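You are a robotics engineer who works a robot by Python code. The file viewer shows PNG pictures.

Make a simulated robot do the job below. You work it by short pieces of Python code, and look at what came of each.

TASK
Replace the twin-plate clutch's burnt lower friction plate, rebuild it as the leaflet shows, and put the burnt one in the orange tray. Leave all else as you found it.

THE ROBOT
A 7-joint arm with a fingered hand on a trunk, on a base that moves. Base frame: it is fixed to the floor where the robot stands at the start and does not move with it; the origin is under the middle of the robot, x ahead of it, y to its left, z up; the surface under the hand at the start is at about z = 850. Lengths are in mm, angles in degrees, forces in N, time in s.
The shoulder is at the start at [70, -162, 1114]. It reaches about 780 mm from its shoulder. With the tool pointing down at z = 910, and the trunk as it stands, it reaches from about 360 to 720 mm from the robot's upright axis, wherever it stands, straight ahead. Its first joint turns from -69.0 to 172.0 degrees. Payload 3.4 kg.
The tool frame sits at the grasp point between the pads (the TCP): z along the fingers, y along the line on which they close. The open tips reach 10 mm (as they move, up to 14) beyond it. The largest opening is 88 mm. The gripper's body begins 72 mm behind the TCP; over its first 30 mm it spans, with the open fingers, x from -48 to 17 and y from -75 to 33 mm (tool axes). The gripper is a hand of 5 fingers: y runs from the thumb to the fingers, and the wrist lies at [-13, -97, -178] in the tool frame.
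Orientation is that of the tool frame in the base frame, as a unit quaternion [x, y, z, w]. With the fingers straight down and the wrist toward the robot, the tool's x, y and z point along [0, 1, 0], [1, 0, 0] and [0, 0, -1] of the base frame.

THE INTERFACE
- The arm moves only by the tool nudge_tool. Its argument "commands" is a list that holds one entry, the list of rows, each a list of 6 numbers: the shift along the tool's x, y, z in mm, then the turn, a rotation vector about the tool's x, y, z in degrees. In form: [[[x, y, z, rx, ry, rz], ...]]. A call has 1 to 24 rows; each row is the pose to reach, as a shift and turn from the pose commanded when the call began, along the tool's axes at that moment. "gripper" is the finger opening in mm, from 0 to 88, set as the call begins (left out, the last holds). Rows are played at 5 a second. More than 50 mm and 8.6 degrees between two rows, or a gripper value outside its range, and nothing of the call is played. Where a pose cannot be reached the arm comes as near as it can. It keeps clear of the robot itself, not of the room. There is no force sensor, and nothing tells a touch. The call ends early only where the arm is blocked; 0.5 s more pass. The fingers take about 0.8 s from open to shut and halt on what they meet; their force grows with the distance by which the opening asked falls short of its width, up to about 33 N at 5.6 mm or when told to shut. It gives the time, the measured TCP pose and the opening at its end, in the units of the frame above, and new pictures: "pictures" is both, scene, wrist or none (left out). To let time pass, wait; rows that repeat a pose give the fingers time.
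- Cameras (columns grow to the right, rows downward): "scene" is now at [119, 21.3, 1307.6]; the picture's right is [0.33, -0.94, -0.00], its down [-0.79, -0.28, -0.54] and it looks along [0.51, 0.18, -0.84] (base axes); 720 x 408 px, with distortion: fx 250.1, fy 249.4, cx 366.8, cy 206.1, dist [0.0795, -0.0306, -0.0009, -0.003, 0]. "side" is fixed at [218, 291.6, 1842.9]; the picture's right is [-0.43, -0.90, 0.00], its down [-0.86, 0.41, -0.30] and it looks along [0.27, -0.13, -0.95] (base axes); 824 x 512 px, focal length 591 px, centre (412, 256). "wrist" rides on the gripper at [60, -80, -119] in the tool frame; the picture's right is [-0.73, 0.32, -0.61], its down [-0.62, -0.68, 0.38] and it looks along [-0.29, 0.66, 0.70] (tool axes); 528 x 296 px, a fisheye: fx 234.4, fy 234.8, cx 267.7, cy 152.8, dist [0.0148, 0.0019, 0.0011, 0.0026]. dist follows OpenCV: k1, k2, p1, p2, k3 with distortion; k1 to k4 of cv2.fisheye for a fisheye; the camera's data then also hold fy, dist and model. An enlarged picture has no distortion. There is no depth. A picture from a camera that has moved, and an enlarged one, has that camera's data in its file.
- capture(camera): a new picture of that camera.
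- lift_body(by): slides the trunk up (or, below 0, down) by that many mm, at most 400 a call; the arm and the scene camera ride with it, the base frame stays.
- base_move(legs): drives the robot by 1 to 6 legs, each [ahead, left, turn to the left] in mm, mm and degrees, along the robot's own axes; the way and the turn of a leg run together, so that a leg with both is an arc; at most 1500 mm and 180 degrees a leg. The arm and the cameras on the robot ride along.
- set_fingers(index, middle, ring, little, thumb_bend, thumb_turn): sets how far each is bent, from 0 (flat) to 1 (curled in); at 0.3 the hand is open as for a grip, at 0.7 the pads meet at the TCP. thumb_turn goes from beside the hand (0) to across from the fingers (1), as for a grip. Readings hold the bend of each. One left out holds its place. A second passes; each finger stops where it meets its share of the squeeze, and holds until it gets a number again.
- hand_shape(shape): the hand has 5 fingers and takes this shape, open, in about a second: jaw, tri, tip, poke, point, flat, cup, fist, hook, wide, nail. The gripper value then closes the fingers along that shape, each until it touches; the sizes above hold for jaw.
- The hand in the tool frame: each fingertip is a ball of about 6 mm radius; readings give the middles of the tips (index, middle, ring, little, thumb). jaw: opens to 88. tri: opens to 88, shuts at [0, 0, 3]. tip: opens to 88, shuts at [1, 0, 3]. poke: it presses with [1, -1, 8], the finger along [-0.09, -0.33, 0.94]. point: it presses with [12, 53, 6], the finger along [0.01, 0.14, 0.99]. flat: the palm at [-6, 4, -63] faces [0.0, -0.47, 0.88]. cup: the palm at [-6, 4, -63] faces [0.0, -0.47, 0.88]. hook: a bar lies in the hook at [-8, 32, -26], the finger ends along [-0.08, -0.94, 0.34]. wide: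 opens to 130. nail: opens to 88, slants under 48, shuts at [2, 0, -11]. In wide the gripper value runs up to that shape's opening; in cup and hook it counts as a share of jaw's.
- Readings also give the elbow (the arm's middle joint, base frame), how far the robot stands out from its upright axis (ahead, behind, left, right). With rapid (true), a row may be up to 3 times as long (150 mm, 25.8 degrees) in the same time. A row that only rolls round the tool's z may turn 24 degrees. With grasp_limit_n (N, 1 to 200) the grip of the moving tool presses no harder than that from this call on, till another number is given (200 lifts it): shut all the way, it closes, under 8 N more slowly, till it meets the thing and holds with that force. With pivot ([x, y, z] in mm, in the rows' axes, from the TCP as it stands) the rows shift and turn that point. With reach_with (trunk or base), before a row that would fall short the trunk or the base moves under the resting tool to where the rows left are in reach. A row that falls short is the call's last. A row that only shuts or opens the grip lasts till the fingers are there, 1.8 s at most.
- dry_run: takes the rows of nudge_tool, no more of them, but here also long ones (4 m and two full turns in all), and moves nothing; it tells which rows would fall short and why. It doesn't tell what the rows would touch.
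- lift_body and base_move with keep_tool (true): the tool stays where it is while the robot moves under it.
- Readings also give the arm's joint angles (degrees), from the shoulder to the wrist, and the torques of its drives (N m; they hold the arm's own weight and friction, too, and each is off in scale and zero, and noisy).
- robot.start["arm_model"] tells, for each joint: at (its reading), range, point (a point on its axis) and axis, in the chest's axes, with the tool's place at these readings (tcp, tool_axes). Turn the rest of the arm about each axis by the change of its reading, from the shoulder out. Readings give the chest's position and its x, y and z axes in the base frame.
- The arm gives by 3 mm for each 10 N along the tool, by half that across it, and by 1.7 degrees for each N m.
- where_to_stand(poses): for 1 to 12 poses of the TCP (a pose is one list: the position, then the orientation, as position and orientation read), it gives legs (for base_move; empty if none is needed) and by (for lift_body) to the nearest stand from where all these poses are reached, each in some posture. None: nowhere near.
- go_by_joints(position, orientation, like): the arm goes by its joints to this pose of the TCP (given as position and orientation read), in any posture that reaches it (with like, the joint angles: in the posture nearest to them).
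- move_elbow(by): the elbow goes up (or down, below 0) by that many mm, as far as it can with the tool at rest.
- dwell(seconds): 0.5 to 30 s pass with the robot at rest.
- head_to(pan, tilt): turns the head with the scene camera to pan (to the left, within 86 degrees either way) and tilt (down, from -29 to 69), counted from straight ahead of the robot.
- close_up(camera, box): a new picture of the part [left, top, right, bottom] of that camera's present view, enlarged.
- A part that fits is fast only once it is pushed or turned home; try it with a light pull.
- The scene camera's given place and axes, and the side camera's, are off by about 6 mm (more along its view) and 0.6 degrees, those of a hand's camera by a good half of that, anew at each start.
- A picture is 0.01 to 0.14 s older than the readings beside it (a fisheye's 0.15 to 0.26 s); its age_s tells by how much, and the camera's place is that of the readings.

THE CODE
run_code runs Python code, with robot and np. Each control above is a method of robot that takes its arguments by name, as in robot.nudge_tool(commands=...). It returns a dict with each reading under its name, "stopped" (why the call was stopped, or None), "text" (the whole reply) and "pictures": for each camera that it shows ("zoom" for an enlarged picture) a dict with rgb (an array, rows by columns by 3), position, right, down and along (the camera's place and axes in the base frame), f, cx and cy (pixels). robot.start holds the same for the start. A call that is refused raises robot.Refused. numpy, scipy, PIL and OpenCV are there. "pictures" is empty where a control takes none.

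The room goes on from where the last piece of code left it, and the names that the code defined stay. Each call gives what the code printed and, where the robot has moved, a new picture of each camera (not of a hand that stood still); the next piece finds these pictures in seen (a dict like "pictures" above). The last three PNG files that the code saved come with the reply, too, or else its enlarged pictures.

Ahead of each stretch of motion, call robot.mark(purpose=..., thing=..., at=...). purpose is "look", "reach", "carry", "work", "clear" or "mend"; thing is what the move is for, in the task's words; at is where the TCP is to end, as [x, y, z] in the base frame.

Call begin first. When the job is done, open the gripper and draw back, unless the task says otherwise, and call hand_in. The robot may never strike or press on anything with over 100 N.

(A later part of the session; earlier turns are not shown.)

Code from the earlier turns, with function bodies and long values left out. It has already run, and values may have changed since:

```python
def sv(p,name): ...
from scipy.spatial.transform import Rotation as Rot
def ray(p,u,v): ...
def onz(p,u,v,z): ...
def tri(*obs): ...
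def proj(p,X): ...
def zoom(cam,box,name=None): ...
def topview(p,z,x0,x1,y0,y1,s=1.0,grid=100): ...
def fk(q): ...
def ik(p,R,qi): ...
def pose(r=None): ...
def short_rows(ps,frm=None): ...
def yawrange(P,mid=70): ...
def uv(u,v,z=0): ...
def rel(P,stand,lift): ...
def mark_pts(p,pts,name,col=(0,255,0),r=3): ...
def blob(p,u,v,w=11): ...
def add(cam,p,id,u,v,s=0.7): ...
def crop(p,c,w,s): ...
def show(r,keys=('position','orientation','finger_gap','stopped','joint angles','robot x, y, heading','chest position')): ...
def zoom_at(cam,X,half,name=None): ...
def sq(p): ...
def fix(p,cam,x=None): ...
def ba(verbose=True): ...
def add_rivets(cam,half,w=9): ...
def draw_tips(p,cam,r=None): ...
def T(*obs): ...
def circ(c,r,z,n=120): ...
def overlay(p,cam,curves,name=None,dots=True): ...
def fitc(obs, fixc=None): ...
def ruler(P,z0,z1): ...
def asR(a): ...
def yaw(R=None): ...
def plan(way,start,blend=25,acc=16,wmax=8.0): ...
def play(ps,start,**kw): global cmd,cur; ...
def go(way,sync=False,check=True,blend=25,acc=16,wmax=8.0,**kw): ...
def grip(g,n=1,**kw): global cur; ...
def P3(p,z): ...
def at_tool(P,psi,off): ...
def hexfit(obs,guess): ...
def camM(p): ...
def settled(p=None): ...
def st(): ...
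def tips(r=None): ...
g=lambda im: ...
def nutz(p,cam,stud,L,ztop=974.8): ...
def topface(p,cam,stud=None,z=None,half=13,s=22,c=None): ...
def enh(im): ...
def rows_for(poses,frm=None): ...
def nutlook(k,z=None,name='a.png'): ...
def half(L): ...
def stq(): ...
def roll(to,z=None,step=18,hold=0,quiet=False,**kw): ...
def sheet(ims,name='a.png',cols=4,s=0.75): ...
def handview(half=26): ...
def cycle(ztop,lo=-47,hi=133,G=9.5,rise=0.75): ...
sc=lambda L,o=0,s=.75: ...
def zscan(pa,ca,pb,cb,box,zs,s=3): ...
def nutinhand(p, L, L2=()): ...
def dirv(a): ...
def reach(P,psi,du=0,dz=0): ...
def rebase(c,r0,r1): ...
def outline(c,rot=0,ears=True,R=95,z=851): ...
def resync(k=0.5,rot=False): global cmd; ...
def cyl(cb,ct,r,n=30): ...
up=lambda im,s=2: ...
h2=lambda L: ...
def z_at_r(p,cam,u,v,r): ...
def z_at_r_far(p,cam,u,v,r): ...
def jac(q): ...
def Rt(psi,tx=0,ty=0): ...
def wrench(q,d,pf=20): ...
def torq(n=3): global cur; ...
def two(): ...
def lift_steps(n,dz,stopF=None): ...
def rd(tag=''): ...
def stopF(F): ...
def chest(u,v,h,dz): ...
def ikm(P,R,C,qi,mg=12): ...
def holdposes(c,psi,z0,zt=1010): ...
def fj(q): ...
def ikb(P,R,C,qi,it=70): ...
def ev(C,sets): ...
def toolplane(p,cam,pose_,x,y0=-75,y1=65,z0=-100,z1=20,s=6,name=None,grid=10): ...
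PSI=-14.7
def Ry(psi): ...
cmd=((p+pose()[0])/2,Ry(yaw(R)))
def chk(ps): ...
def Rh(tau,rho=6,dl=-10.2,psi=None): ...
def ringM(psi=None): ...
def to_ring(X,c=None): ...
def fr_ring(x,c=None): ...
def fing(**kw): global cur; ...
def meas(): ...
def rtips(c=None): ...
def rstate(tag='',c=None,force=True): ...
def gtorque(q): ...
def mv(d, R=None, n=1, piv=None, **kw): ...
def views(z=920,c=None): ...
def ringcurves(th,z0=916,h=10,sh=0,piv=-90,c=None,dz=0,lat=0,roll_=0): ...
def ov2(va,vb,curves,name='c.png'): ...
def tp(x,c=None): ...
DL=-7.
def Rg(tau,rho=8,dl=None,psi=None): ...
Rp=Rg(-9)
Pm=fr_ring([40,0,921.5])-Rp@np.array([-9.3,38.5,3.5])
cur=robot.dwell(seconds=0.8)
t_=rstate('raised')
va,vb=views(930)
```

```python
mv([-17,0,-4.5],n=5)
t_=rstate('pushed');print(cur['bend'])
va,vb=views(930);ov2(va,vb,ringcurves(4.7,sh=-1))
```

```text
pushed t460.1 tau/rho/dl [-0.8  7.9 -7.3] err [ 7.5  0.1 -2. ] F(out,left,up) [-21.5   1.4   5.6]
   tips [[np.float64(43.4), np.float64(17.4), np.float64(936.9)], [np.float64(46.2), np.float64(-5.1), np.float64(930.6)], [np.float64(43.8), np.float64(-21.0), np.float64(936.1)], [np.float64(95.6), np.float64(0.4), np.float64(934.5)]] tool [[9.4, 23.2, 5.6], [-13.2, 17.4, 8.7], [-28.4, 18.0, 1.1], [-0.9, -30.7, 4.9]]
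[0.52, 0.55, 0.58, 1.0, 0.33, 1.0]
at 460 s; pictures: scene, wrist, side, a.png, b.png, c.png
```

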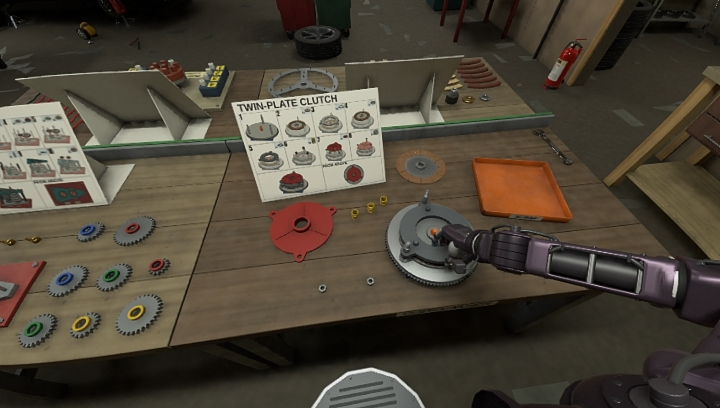

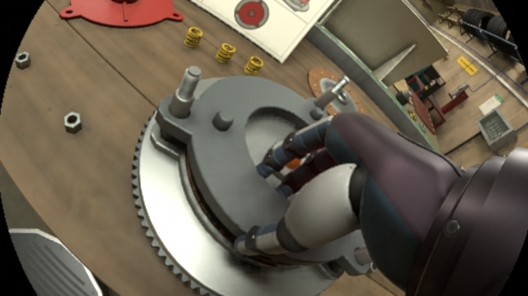

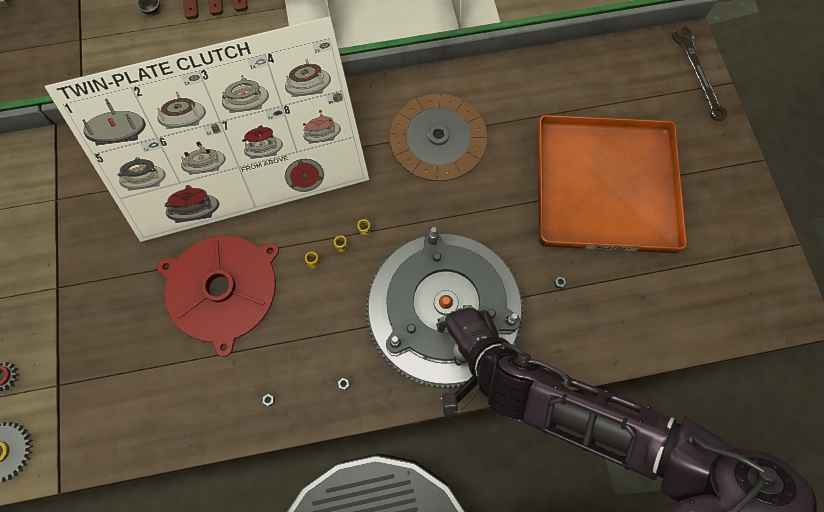

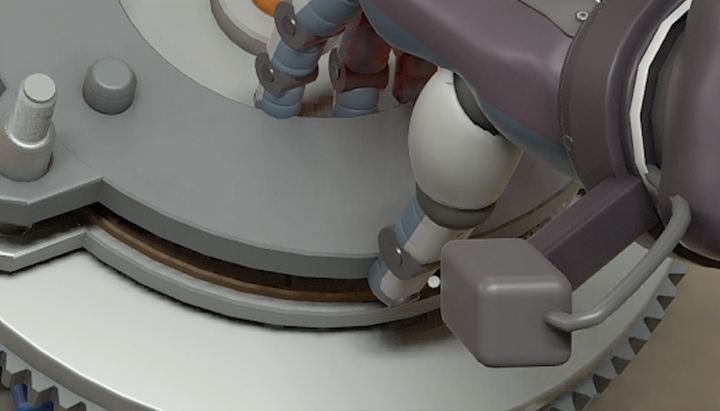

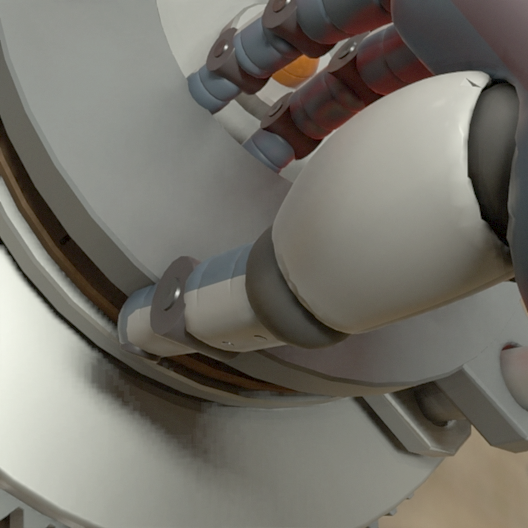

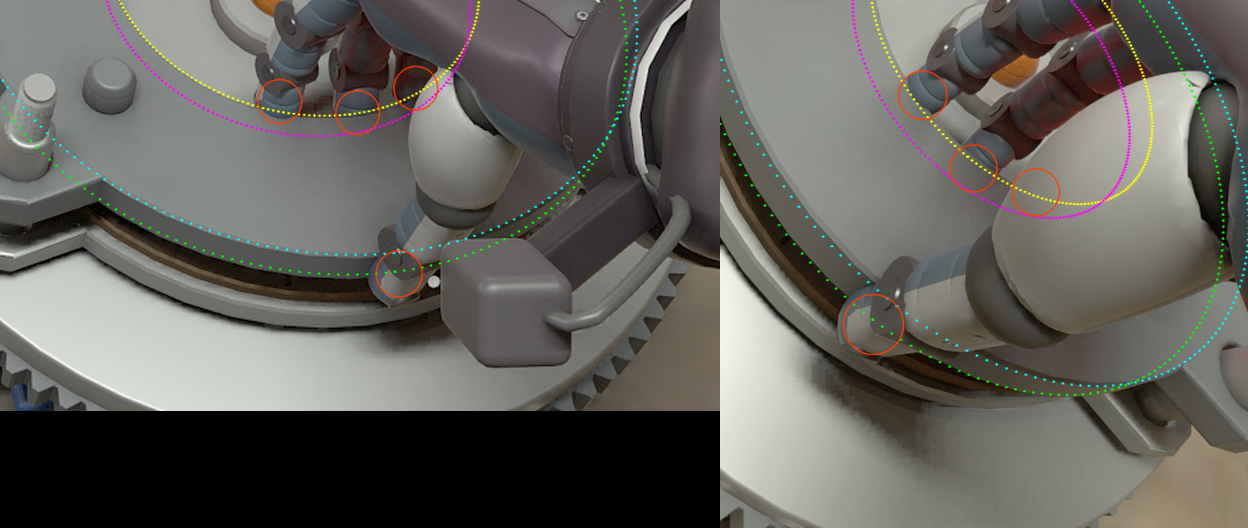

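```python
mv([-3,0,-0.8],n=2)
t_=rstate('pushed')
fing(index=0.49,middle=0.52,ring=0.52)
t_=rstate('thumb only');print(cur['bend'])
va,vb=views(930);ov2(va,vb,ringcurves(4.6,sh=-1))
```

```text
pushed t460.8 tau/rho/dl [-1.   8.2 -7.5] err [ 9.4  1.8 -1.8] F(out,left,up) [-22.3  -1.9   5.2]
   tips [[np.float64(43.0), np.float64(18.7), np.float64(936.4)], [np.float64(48.3), np.float64(-4.2), np.float64(928.9)], [np.float64(43.9), np.float64(-21.7), np.float64(936.0)], [np.float64(95.9), np.float64(1.0), np.float64(932.7)]] tool [[9.0, 22.5, 5.5], [-13.9, 14.0, 9.6], [-30.6, 16.4, 0.2], [-1.9, -32.4, 5.8]]
461.9 bend [0.49, 0.52, 0.52, 1.0, 0.33, 1.0] tips [[5.4, 29.1, 4.0], [-10.4, 24.8, 3.6], [-24.4, 26.0, 0.0], [-4.0, -32.2, 5.1]] None
thumb only t461.9 tau/rho/dl [-1.8  7.7 -7.2] err [ 0.2 -1.5  0.9] F(out,left,up) [-2.1  0.5 -1.2]
   tips [[np.float64(26.8), np.float64(12.4), np.float64(940.7)], [np.float64(29.0), np.float64(-3.7), np.float64(938.8)], [np.float64(26.1), np.float64(-17.8), np.float64(940.6)], [np.float64(86.3), np.float64(-4.3), np.float64(935.5)]] tool [[5.4, 29.1, 4.0], [-10.4, 24.8, 3.6], [-24.4, 26.0, 0.0], [-4.0, -32.2, 5.1]]
[0.49, 0.52, 0.52, 1.0, 0.33, 1.0]
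at 462 s; pictures: scene, wrist, side, a.png, b.png, c.png
```

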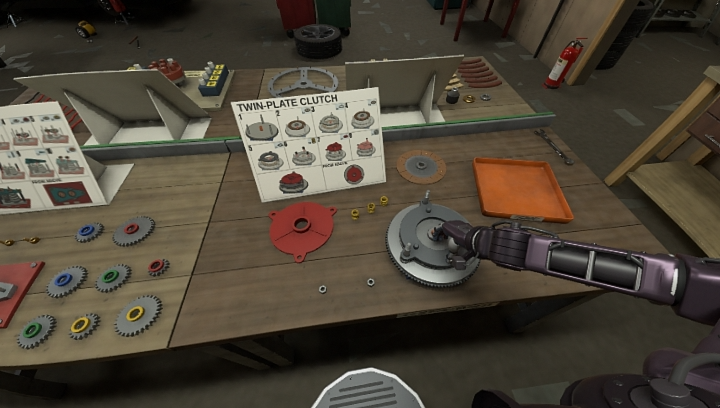

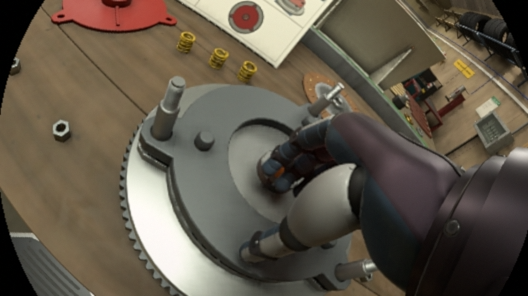

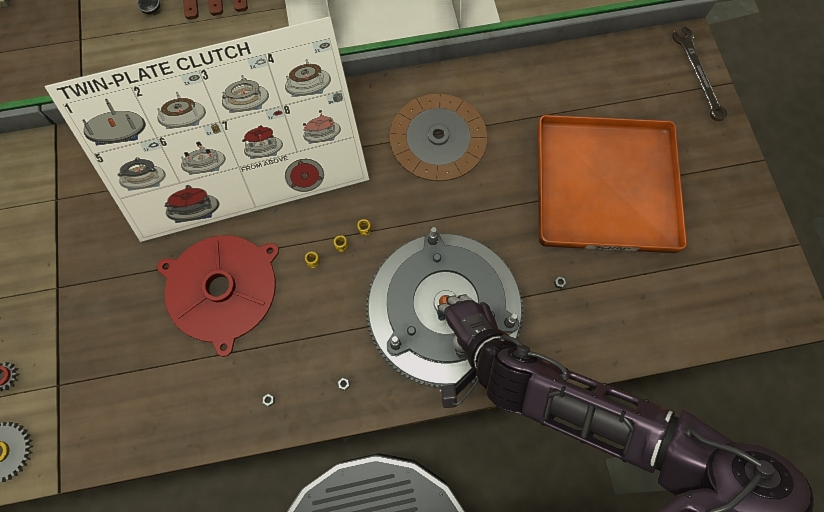

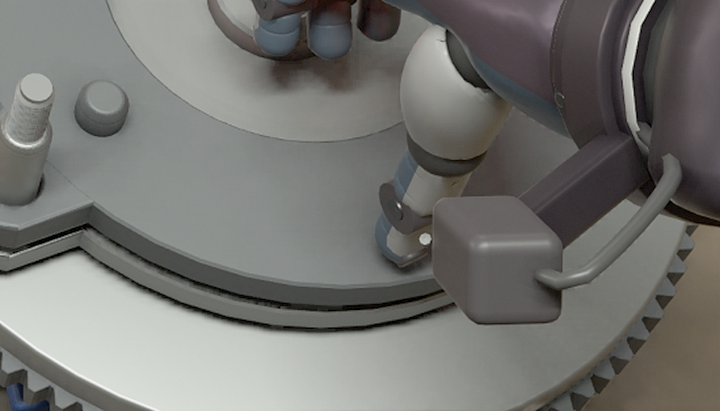

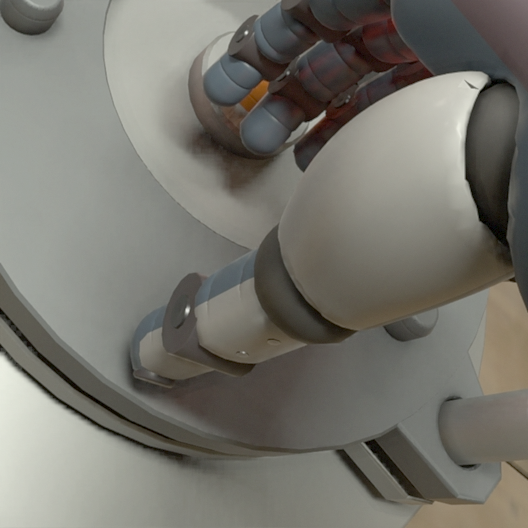

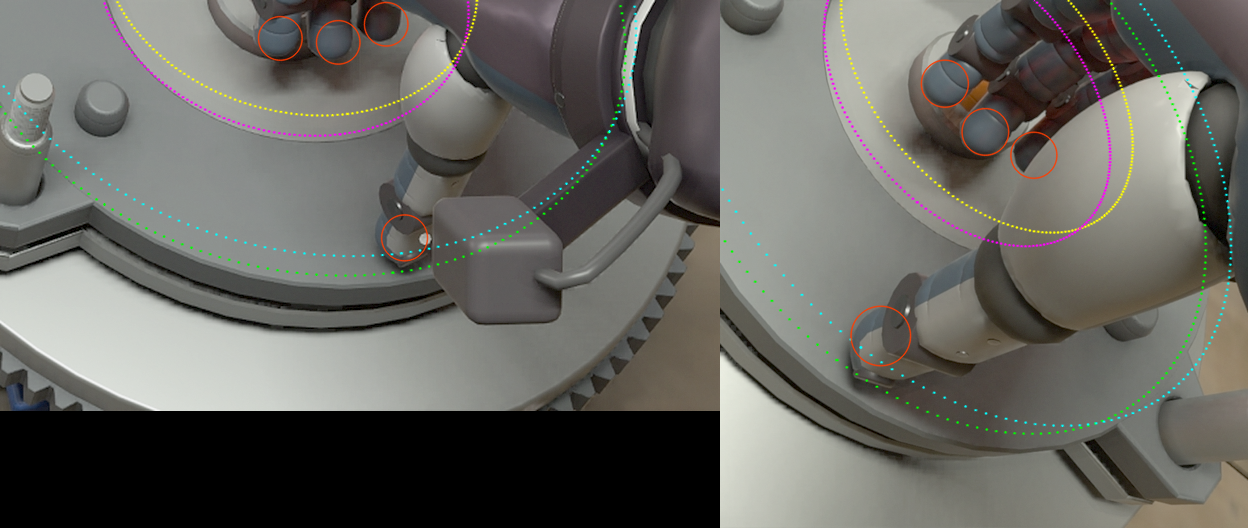

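```python
robot.mark(purpose='mend',thing='pressure ring: pinch its near side anew',at=[float(x) for x in fr_ring([78,0,921])])
Rp=Rg(-8);Pm=fr_ring([39.5,0,921.3])-Rp@np.array([-9.5,36.5,3.7])
print(to_ring(Pm),to_ring(Pm+Rp@np.array([0,-20,2.5])),to_ring(Pm+Rp@np.array([0,-34,2])))
go([(cmd[0]+[0,0,6],cmd[1],10,4),(Pm+[0,0,24],Rp,15)])
fing(index=0.405,middle=0.43,ring=0.43,thumb_bend=0.45)
t_=rstate('hover',force=False);print(cur['bend'])
assert t_[4,0]>106 and t_[:3,0].max()<43.5
mv([0,0,926-t_[:3,2].mean()],n=4)
t_=rstate('near',force=False)
mv([39.5-t_[:3,0].mean(),-t_[:3,1].mean()*0.5,922.4-t_[:3,2].mean()],n=2)
t_=rstate('down',force=False);TB=torq(2);E0=(meas()[0]-cmd[0])@ringM()
fing(index=0.76,middle=0.76,ring=0.76,thumb_bend=0.85)
cur=robot.dwell(seconds=0.6);t_=rstate('pinch');print(cur['bend'])
va,vb=views(922);ov2(va,vb,ringcurves(0,sh=-0.5))
```

```text
[ 77.13   4.42 920.41] [ 96.39   2.35 914.86] [110.19   0.59 913.18]
t 462.9 tcp [320.24 172.23 944.47] yaw -7.5 tilt [9.78 5.37] err [-0.42 -1.35  0.06] (end [ 0.34 -0.08  1.29] ) gap 46.8 q [27.0, 78.5, -71.4, 127.3, 0.3, -38.6, 85.6] tq [4.39, 6.72, 4.0, 1.92, -0.23, 0.03, -0.02]
463.8 bend [0.4, 0.43, 0.43, 1.0, 0.45, 1.0] tips [[4.8, 39.4, 4.1], [-9.3, 35.5, 3.3], [-24.3, 35.9, -1.1], [-0.2, -33.8, 2.8]] None
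hover t463.8 tau/rho/dl [-8.1  7.7 -7.2] err [-0.4 -0.9  0.1]
   tips [[np.float64(38.2), np.float64(13.7), np.float64(947.2)], [np.float64(40.2), np.float64(-0.8), np.float64(945.8)], [np.float64(38.2), np.float64(-16.1), np.float64(948.4)], [np.float64(109.4), np.float64(-0.5), np.float64(936.5)]] tool [[4.8, 39.4, 4.1], [-9.3, 35.5, 3.3], [-24.3, 35.9, -1.1], [-0.2, -33.8, 2.8]]
[0.4, 0.43, 0.43, 1.0, 0.45, 1.0]
near t465.0 tau/rho/dl [-8.1  7.7 -7.2] err [-0.4  0.3  0.2]
   tips [[np.float64(38.3), np.float64(14.9), np.float64(926.2)], [np.float64(40.2), np.float64(0.4), np.float64(924.7)], [np.float64(38.3), np.float64(-14.8), np.float64(927.4)], [np.float64(109.5), np.float64(0.7), np.float64(915.4)]] tool [[4.8, 39.4, 4.1], [-9.3, 35.5, 3.3], [-24.3, 35.9, -1.1], [-0.2, -33.8, 2.8]]
down t465.7 tau/rho/dl [-8.1  7.8 -7.2] err [-0.2 -0.2  0.6]
   tips [[np.float64(39.1), np.float64(14.3), np.float64(922.8)], [np.float64(41.0), np.float64(-0.1), np.float64(921.4)], [np.float64(39.1), np.float64(-15.4), np.float64(924.0)], [np.float64(110.3), np.float64(0.2), np.float64(912.1)]] tool [[4.8, 39.4, 4.1], [-9.3, 35.5, 3.3], [-24.3, 35.9, -1.1], [-0.2, -33.8, 2.8]]
467.5 bend [0.46, 0.5, 0.51, 1.0, 0.61, 1.0] tips [[4.8, 31.2, 4.2], [-10.6, 26.2, 6.4], [-26.6, 26.1, 0.6], [-1.1, -22.4, 4.1]] None
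pinch t468.1 tau/rho/dl [-8.4  7.7 -7.7] err [-1.7  1.3  3. ] F(out,left,up) [ 2.8 -3.2 -4.5]
   tips [[np.float64(45.6), np.float64(15.0), np.float64(924.1)], [np.float64(47.8), np.float64(-0.5), np.float64(919.4)], [np.float64(46.3), np.float64(-17.0), np.float64(923.2)], [np.float64(97.1), np.float64(2.1), np.float64(914.8)]] tool [[4.8, 31.2, 4.2], [-10.6, 26.2, 6.4], [-26.6, 26.1, 0.6], [-1.1, -22.4, 4.1]]
[0.46, 0.5, 0.51, 1.0, 0.67, 1.0]
at 468 s; pictures: scene, wrist, side, a.png, b.png, c.png
```

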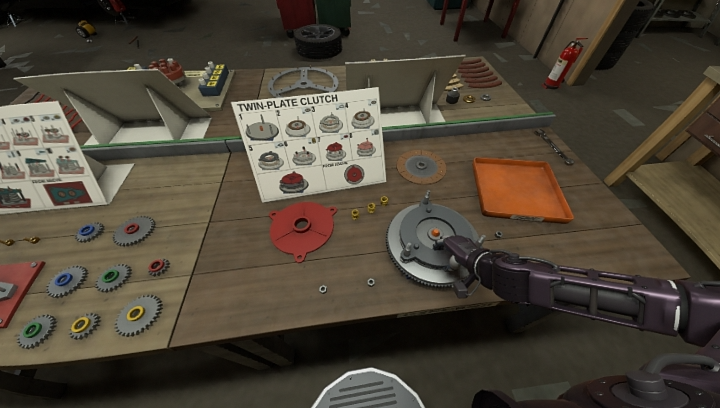

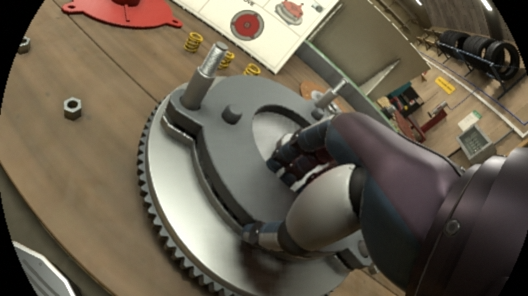

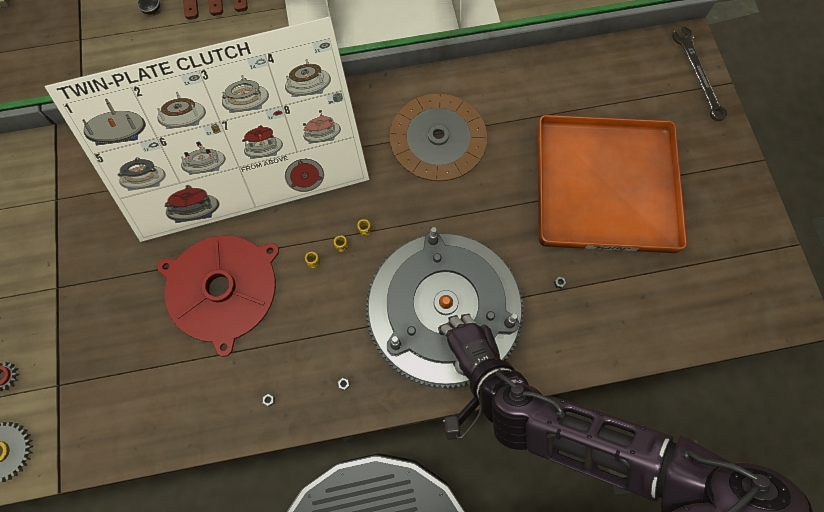

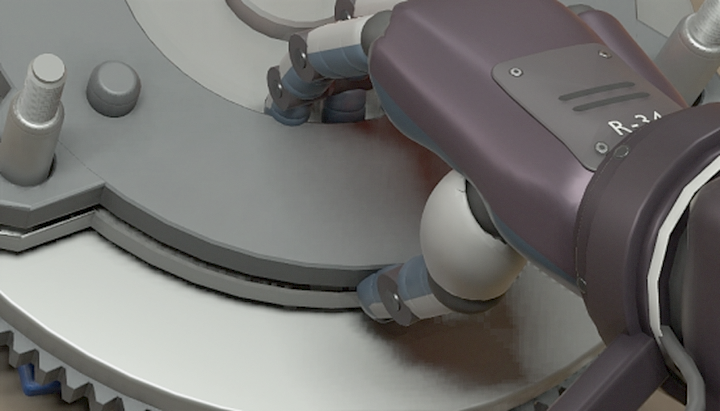

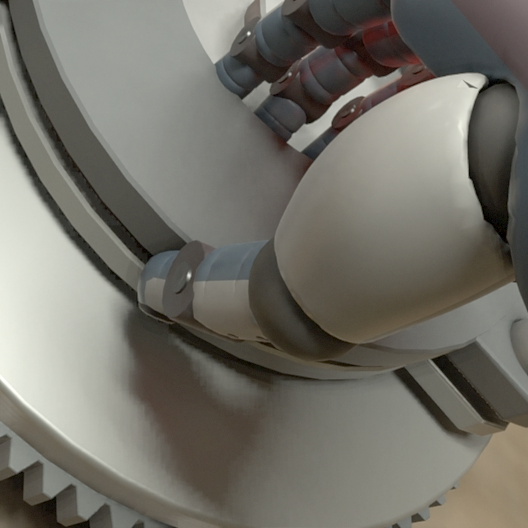

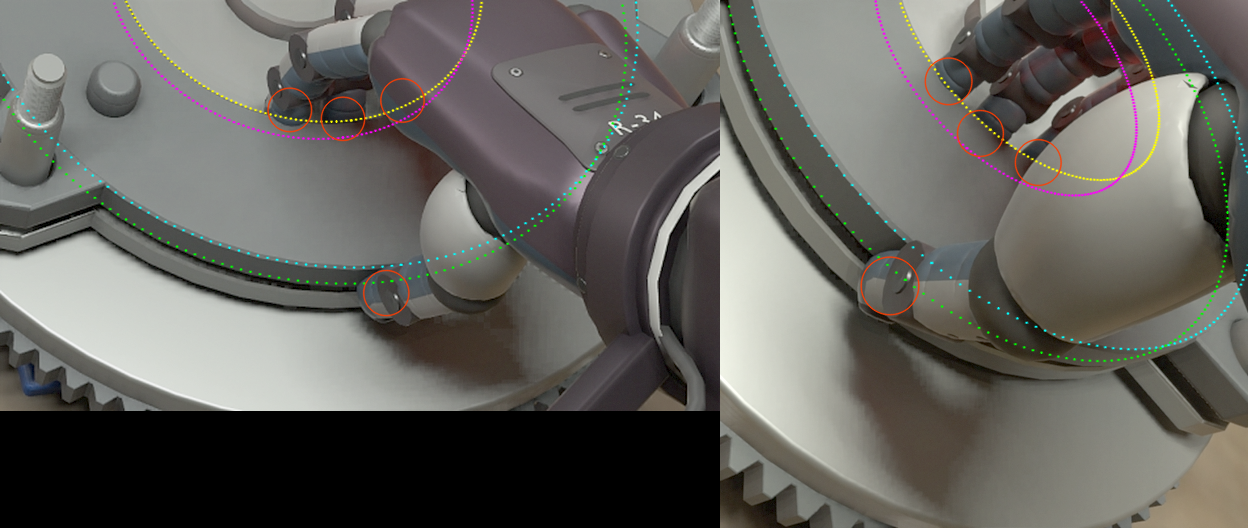

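```python
robot.mark(purpose='work',thing='pressure ring: raise its near side to get the fingers under it',at=[float(x) for x in cmd[0]+[0,0,21]])
mv([-1.5,1,7.5],Rg(-8+4.9),n=6,piv=tp([-90,0,916]))
t_=rstate('raised');print(cur['bend'])
va,vb=views(930);ov2(va,vb,ringcurves(4.6,sh=0))
```

```text
raised t469.6 tau/rho/dl [-2.6  8.1 -7.7] err [-0.3  0.2 -1.8] F(out,left,up) [ 2.4 -4.1 17.2]
   tips [[np.float64(45.5), np.float64(14.8), np.float64(936.5)], [np.float64(47.7), np.float64(-0.3), np.float64(932.6)], [np.float64(45.7), np.float64(-18.7), np.float64(936.7)], [np.float64(96.8), np.float64(2.1), np.float64(933.9)]] tool [[4.6, 30.2, 5.7], [-10.4, 25.8, 7.3], [-28.2, 25.6, 0.8], [-1.1, -22.4, 4.1]]
[0.47, 0.5, 0.51, 1.0, 0.68, 1.0]
at 470 s; pictures: scene, wrist, side, a.png, b.png, c.png
```

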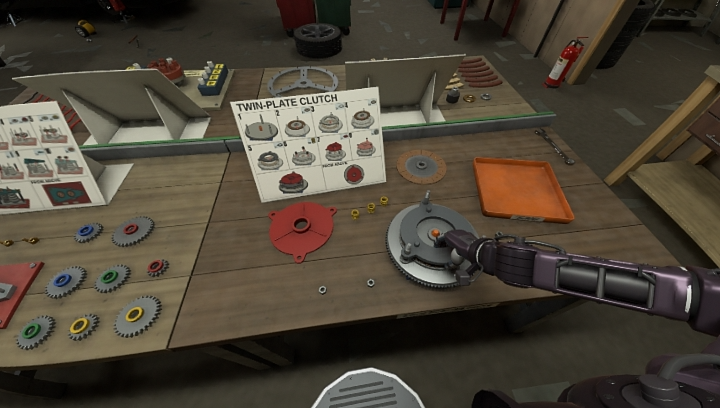

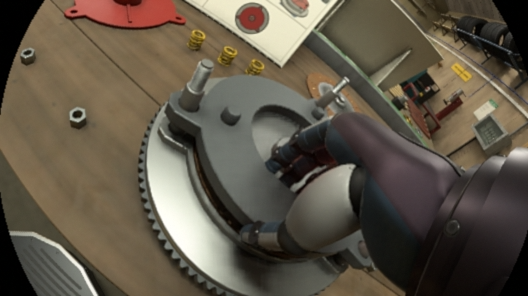

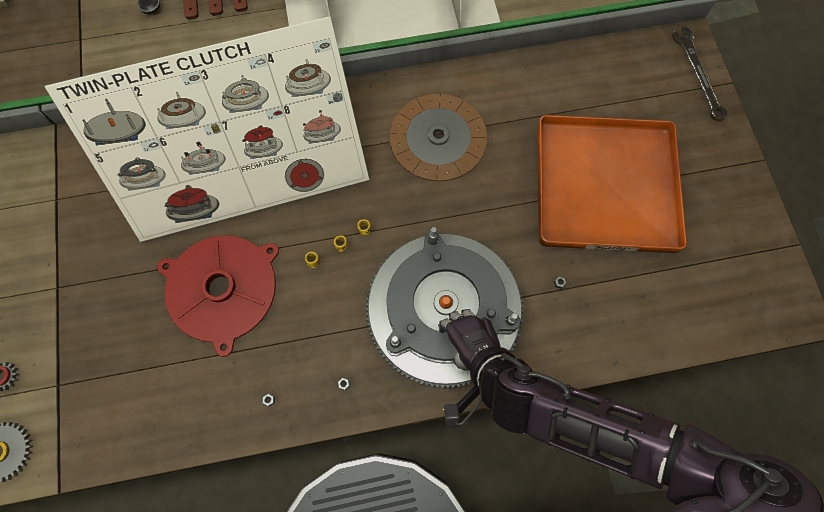

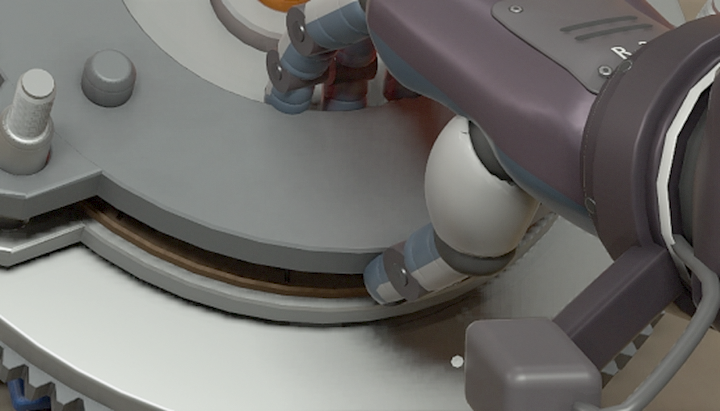

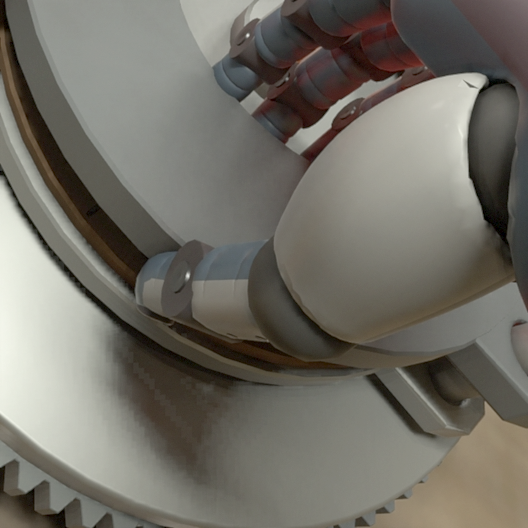

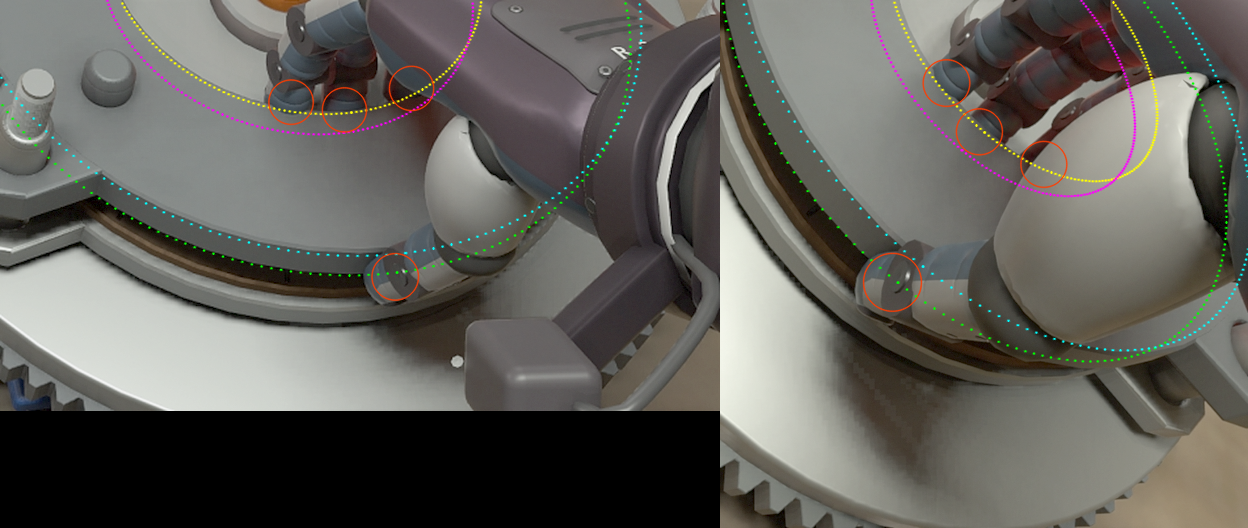

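```python
mv([-19,0,-3],n=5)
t_=rstate('pushed');print(cur['bend'])
va,vb=views(930);ov2(va,vb,ringcurves(4.9,sh=-1))
```

```text
pushed t471.1 tau/rho/dl [-2.4  8.1 -7.5] err [7.8 1.4 1.3] F(out,left,up) [-20.6  -4.4   7.6]
   tips [[np.float64(44.8), np.float64(16.4), np.float64(936.6)], [np.float64(47.5), np.float64(-0.9), np.float64(932.1)], [np.float64(44.6), np.float64(-20.3), np.float64(937.9)], [np.float64(94.8), np.float64(1.7), np.float64(933.6)]] tool [[6.4, 20.1, 5.2], [-10.8, 15.0, 7.1], [-29.4, 15.7, -1.2], [-1.6, -31.4, 4.0]]
[0.55, 0.58, 0.6, 1.0, 0.34, 1.0]
at 471 s; pictures: scene, wrist, side, a.png, b.png, c.png
```

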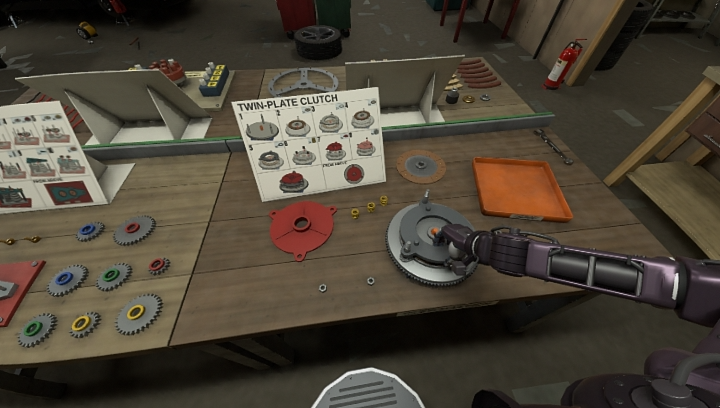

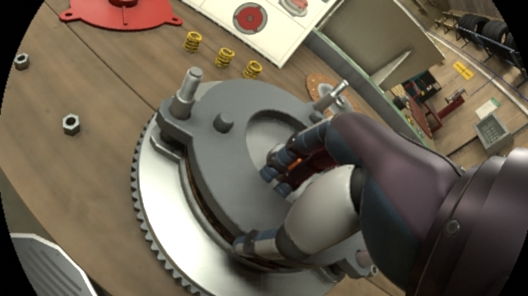

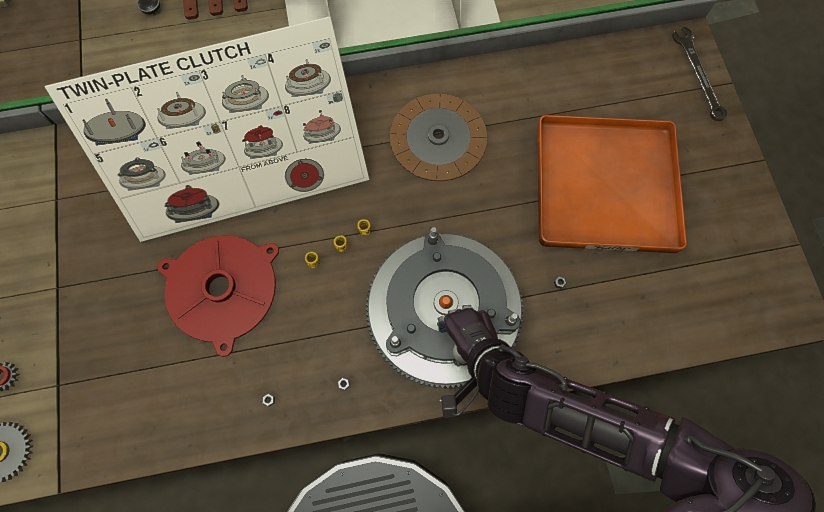

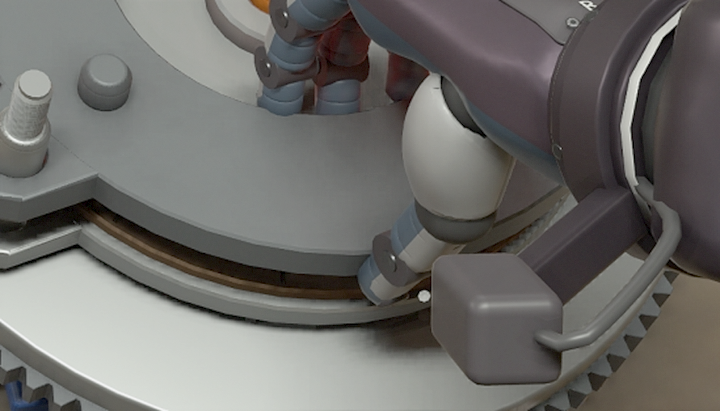

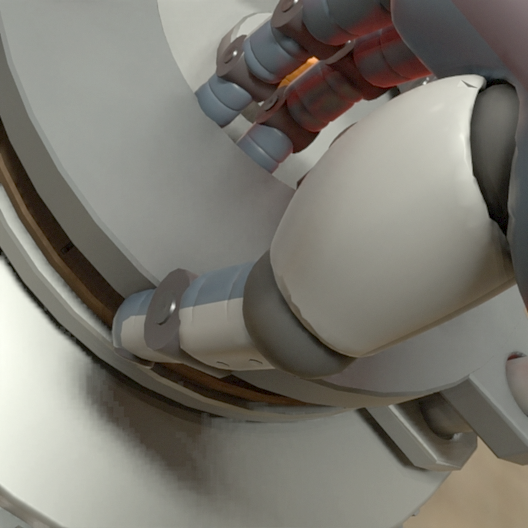

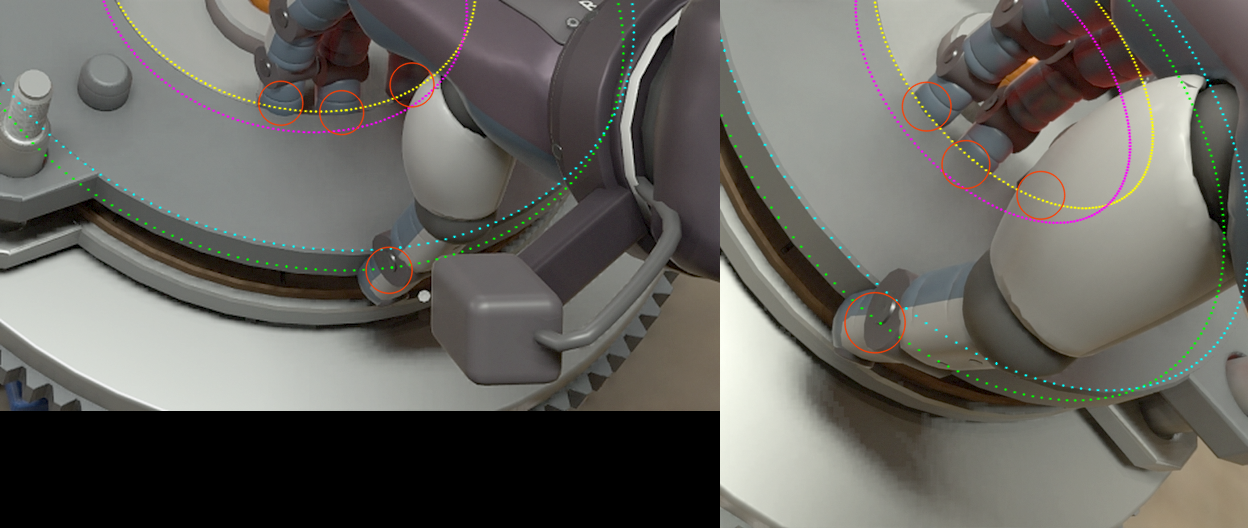

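```python
def tau_(): return Rot.from_matrix(Ry(PSI).T@cmd[1]).as_euler('XYZ',degrees=True)[0]
def pivt(k,off=(0,0,0)):
    # commanded-frame point at which tip k really is
    pm,Rm=meas();X=pm+Rm@(np.array(cur['fingertips'][k])+off);return cmd[1].T@(X-cmd[0])
mv([-2,0.7,0],Rg(tau_()+7),n=4,piv=np.array(cur['fingertips'][4]))
t_=rstate('tilt');print(cur['bend'])
va,vb=views(930);ov2(va,vb,ringcurves(4.7,sh=-1))
```

```text
tilt t472.2 tau/rho/dl [ 3.6  8.3 -7.3] err [9.  1.6 2.8] F(out,left,up) [-21.3  -3.1   2.2]
   tips [[np.float64(45.7), np.float64(16.8), np.float64(932.3)], [np.float64(48.5), np.float64(0.9), np.float64(928.5)], [np.float64(45.0), np.float64(-20.9), np.float64(934.0)], [np.float64(96.2), np.float64(2.4), np.float64(934.8)]] tool [[6.2, 18.3, 5.3], [-9.6, 13.7, 6.9], [-30.6, 14.2, -1.9], [-1.6, -33.7, 3.9]]
[0.57, 0.6, 0.63, 1.0, 0.34, 1.0]
at 472 s; pictures: scene, wrist, side, a.png, b.png, c.png
```

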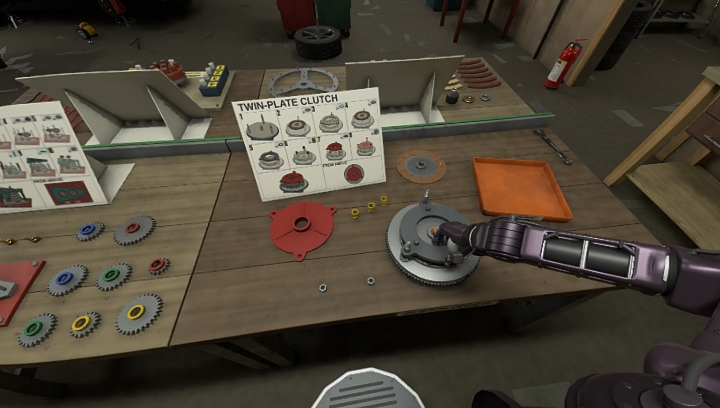

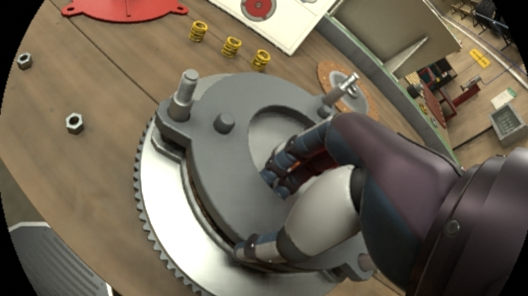

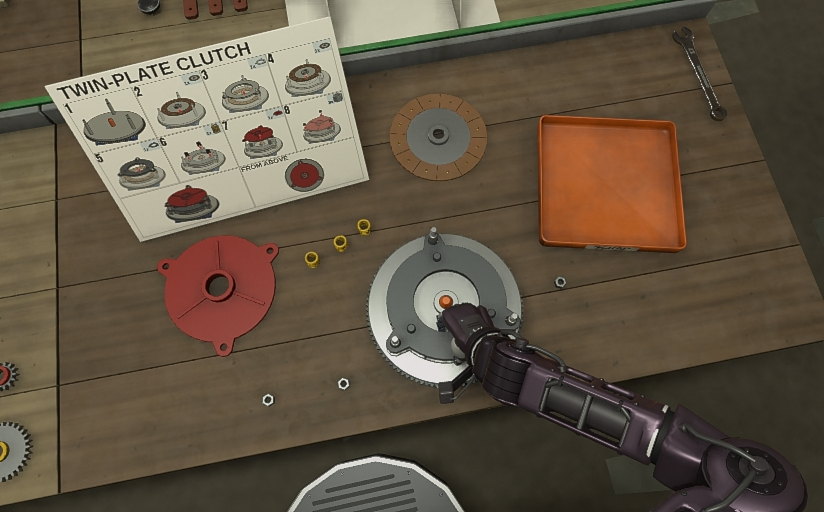

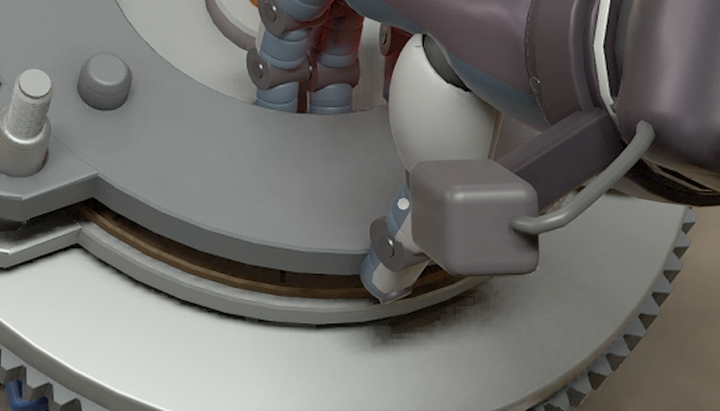

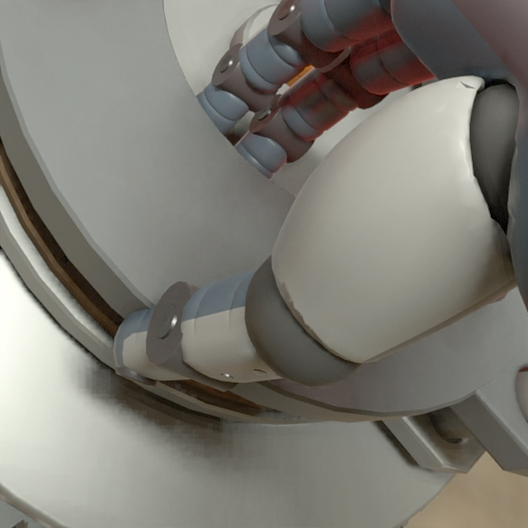

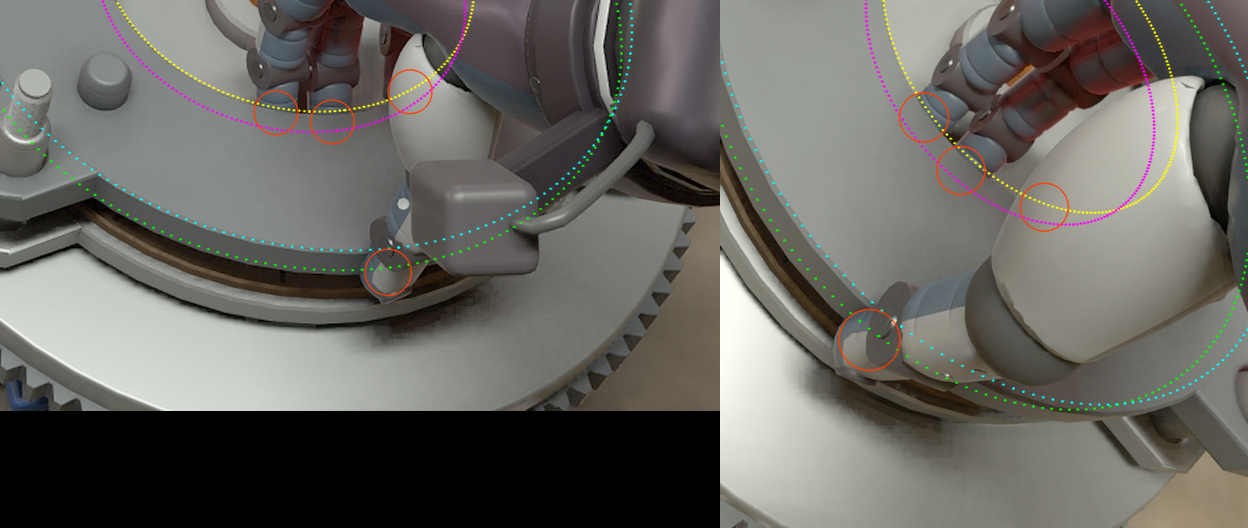

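```python
mv([-1,0.5,0.5],Rg(tau_()+7,9),n=4,piv=np.array(cur['fingertips'][4]))
t_=rstate('tilt');print(cur['bend'])
va,vb=views(930);ov2(va,vb,ringcurves(4.7,sh=-1))
```

```text
tilt t473.5 tau/rho/dl [10.1  8.8 -7.5] err [8.6 1.  3.6] F(out,left,up) [-22.6  -2.6   1.2]
   tips [[np.float64(44.9), np.float64(16.7), np.float64(927.8)], [np.float64(48.8), np.float64(0.5), np.float64(924.5)], [np.float64(45.4), np.float64(-20.0), np.float64(930.5)], [np.float64(95.2), np.float64(1.8), np.float64(935.6)]] tool [[6.2, 18.3, 5.3], [-9.9, 12.9, 6.7], [-29.3, 12.7, -2.9], [-2.0, -34.1, 4.1]]
[0.58, 0.61, 0.65, 1.0, 0.34, 1.0]
at 474 s; pictures: scene, wrist, side, a.png, b.png, c.png
```

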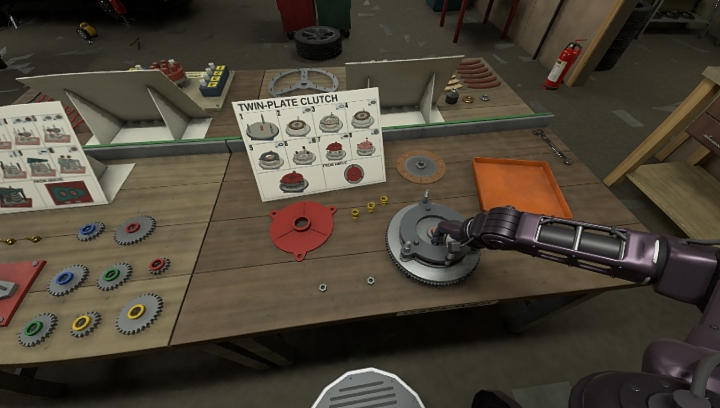

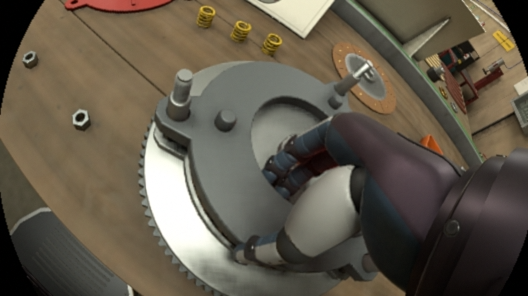

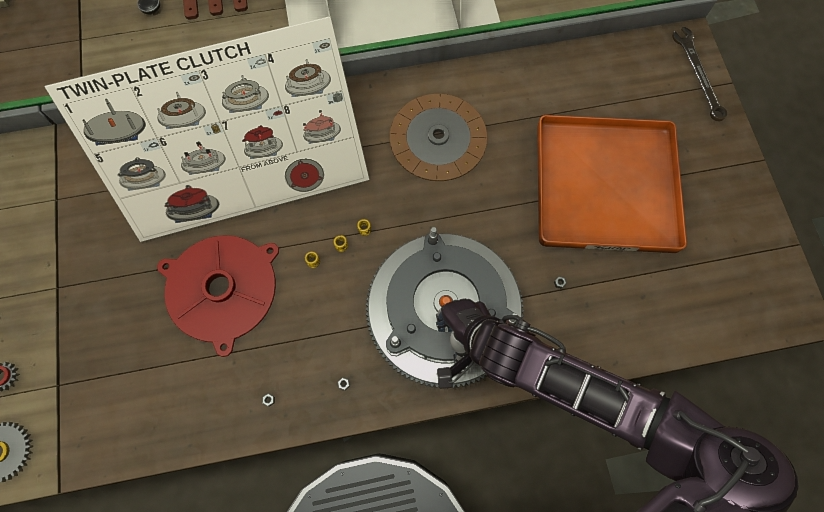

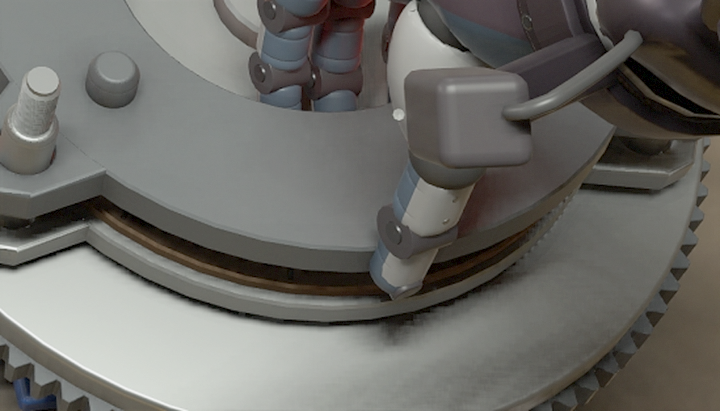

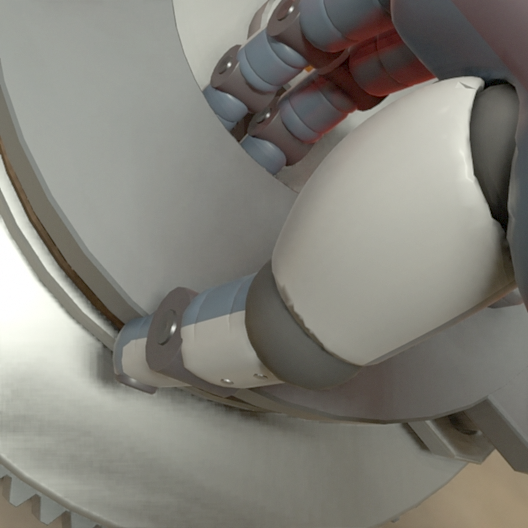

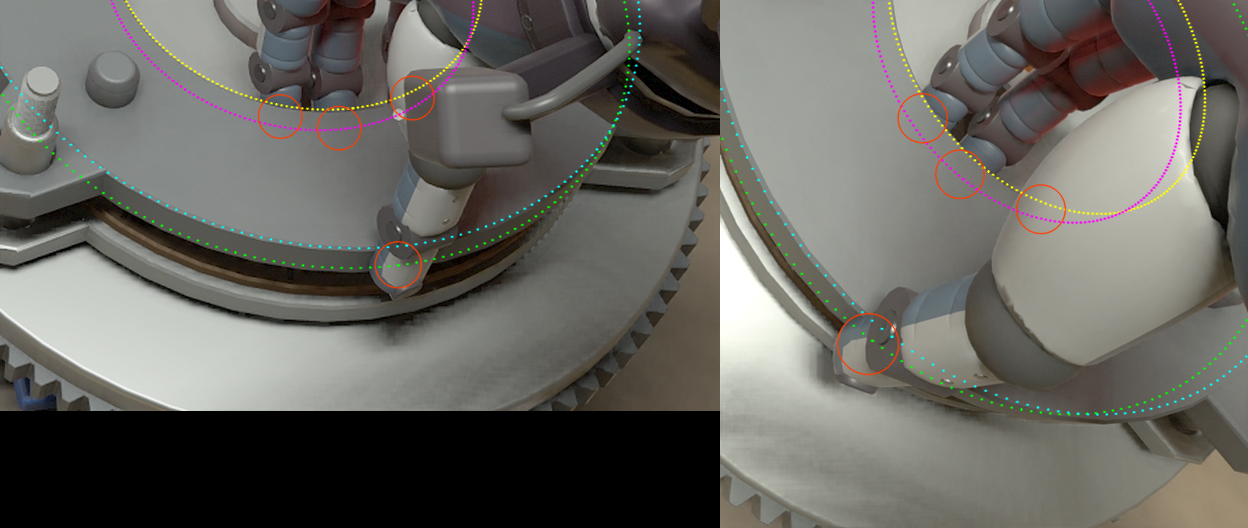

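```python
mv([0,0.3,0.5],Rg(tau_()+6.5,12),n=4,piv=np.array([-6,cur['fingertips'][4][1],cur['fingertips'][4][2]]))
t_=rstate('tilt');print(cur['bend'])
va,vb=views(930);ov2(va,vb,ringcurves(4.7,sh=-1))
```

```text
tilt t474.8 tau/rho/dl [17.1 11.7 -7.1] err [-2.5 -1.4  2.3] F(out,left,up) [-1.3  1.3 -0.9]
   tips [[np.float64(42.5), np.float64(13.6), np.float64(926.8)], [np.float64(46.0), np.float64(-2.2), np.float64(920.8)], [np.float64(46.1), np.float64(-20.5), np.float64(932.7)], [np.float64(35.7), np.float64(4.6), np.float64(935.4)]] tool [[7.0, 9.6, 3.0], [-9.5, 5.9, 6.4], [-24.6, 0.4, -8.4], [-0.2, 12.7, -8.9]]
[0.65, 0.66, 0.74, 1.0, 0.79, 1.0]
at 475 s; pictures: scene, wrist, side, a.png, b.png, c.png
```

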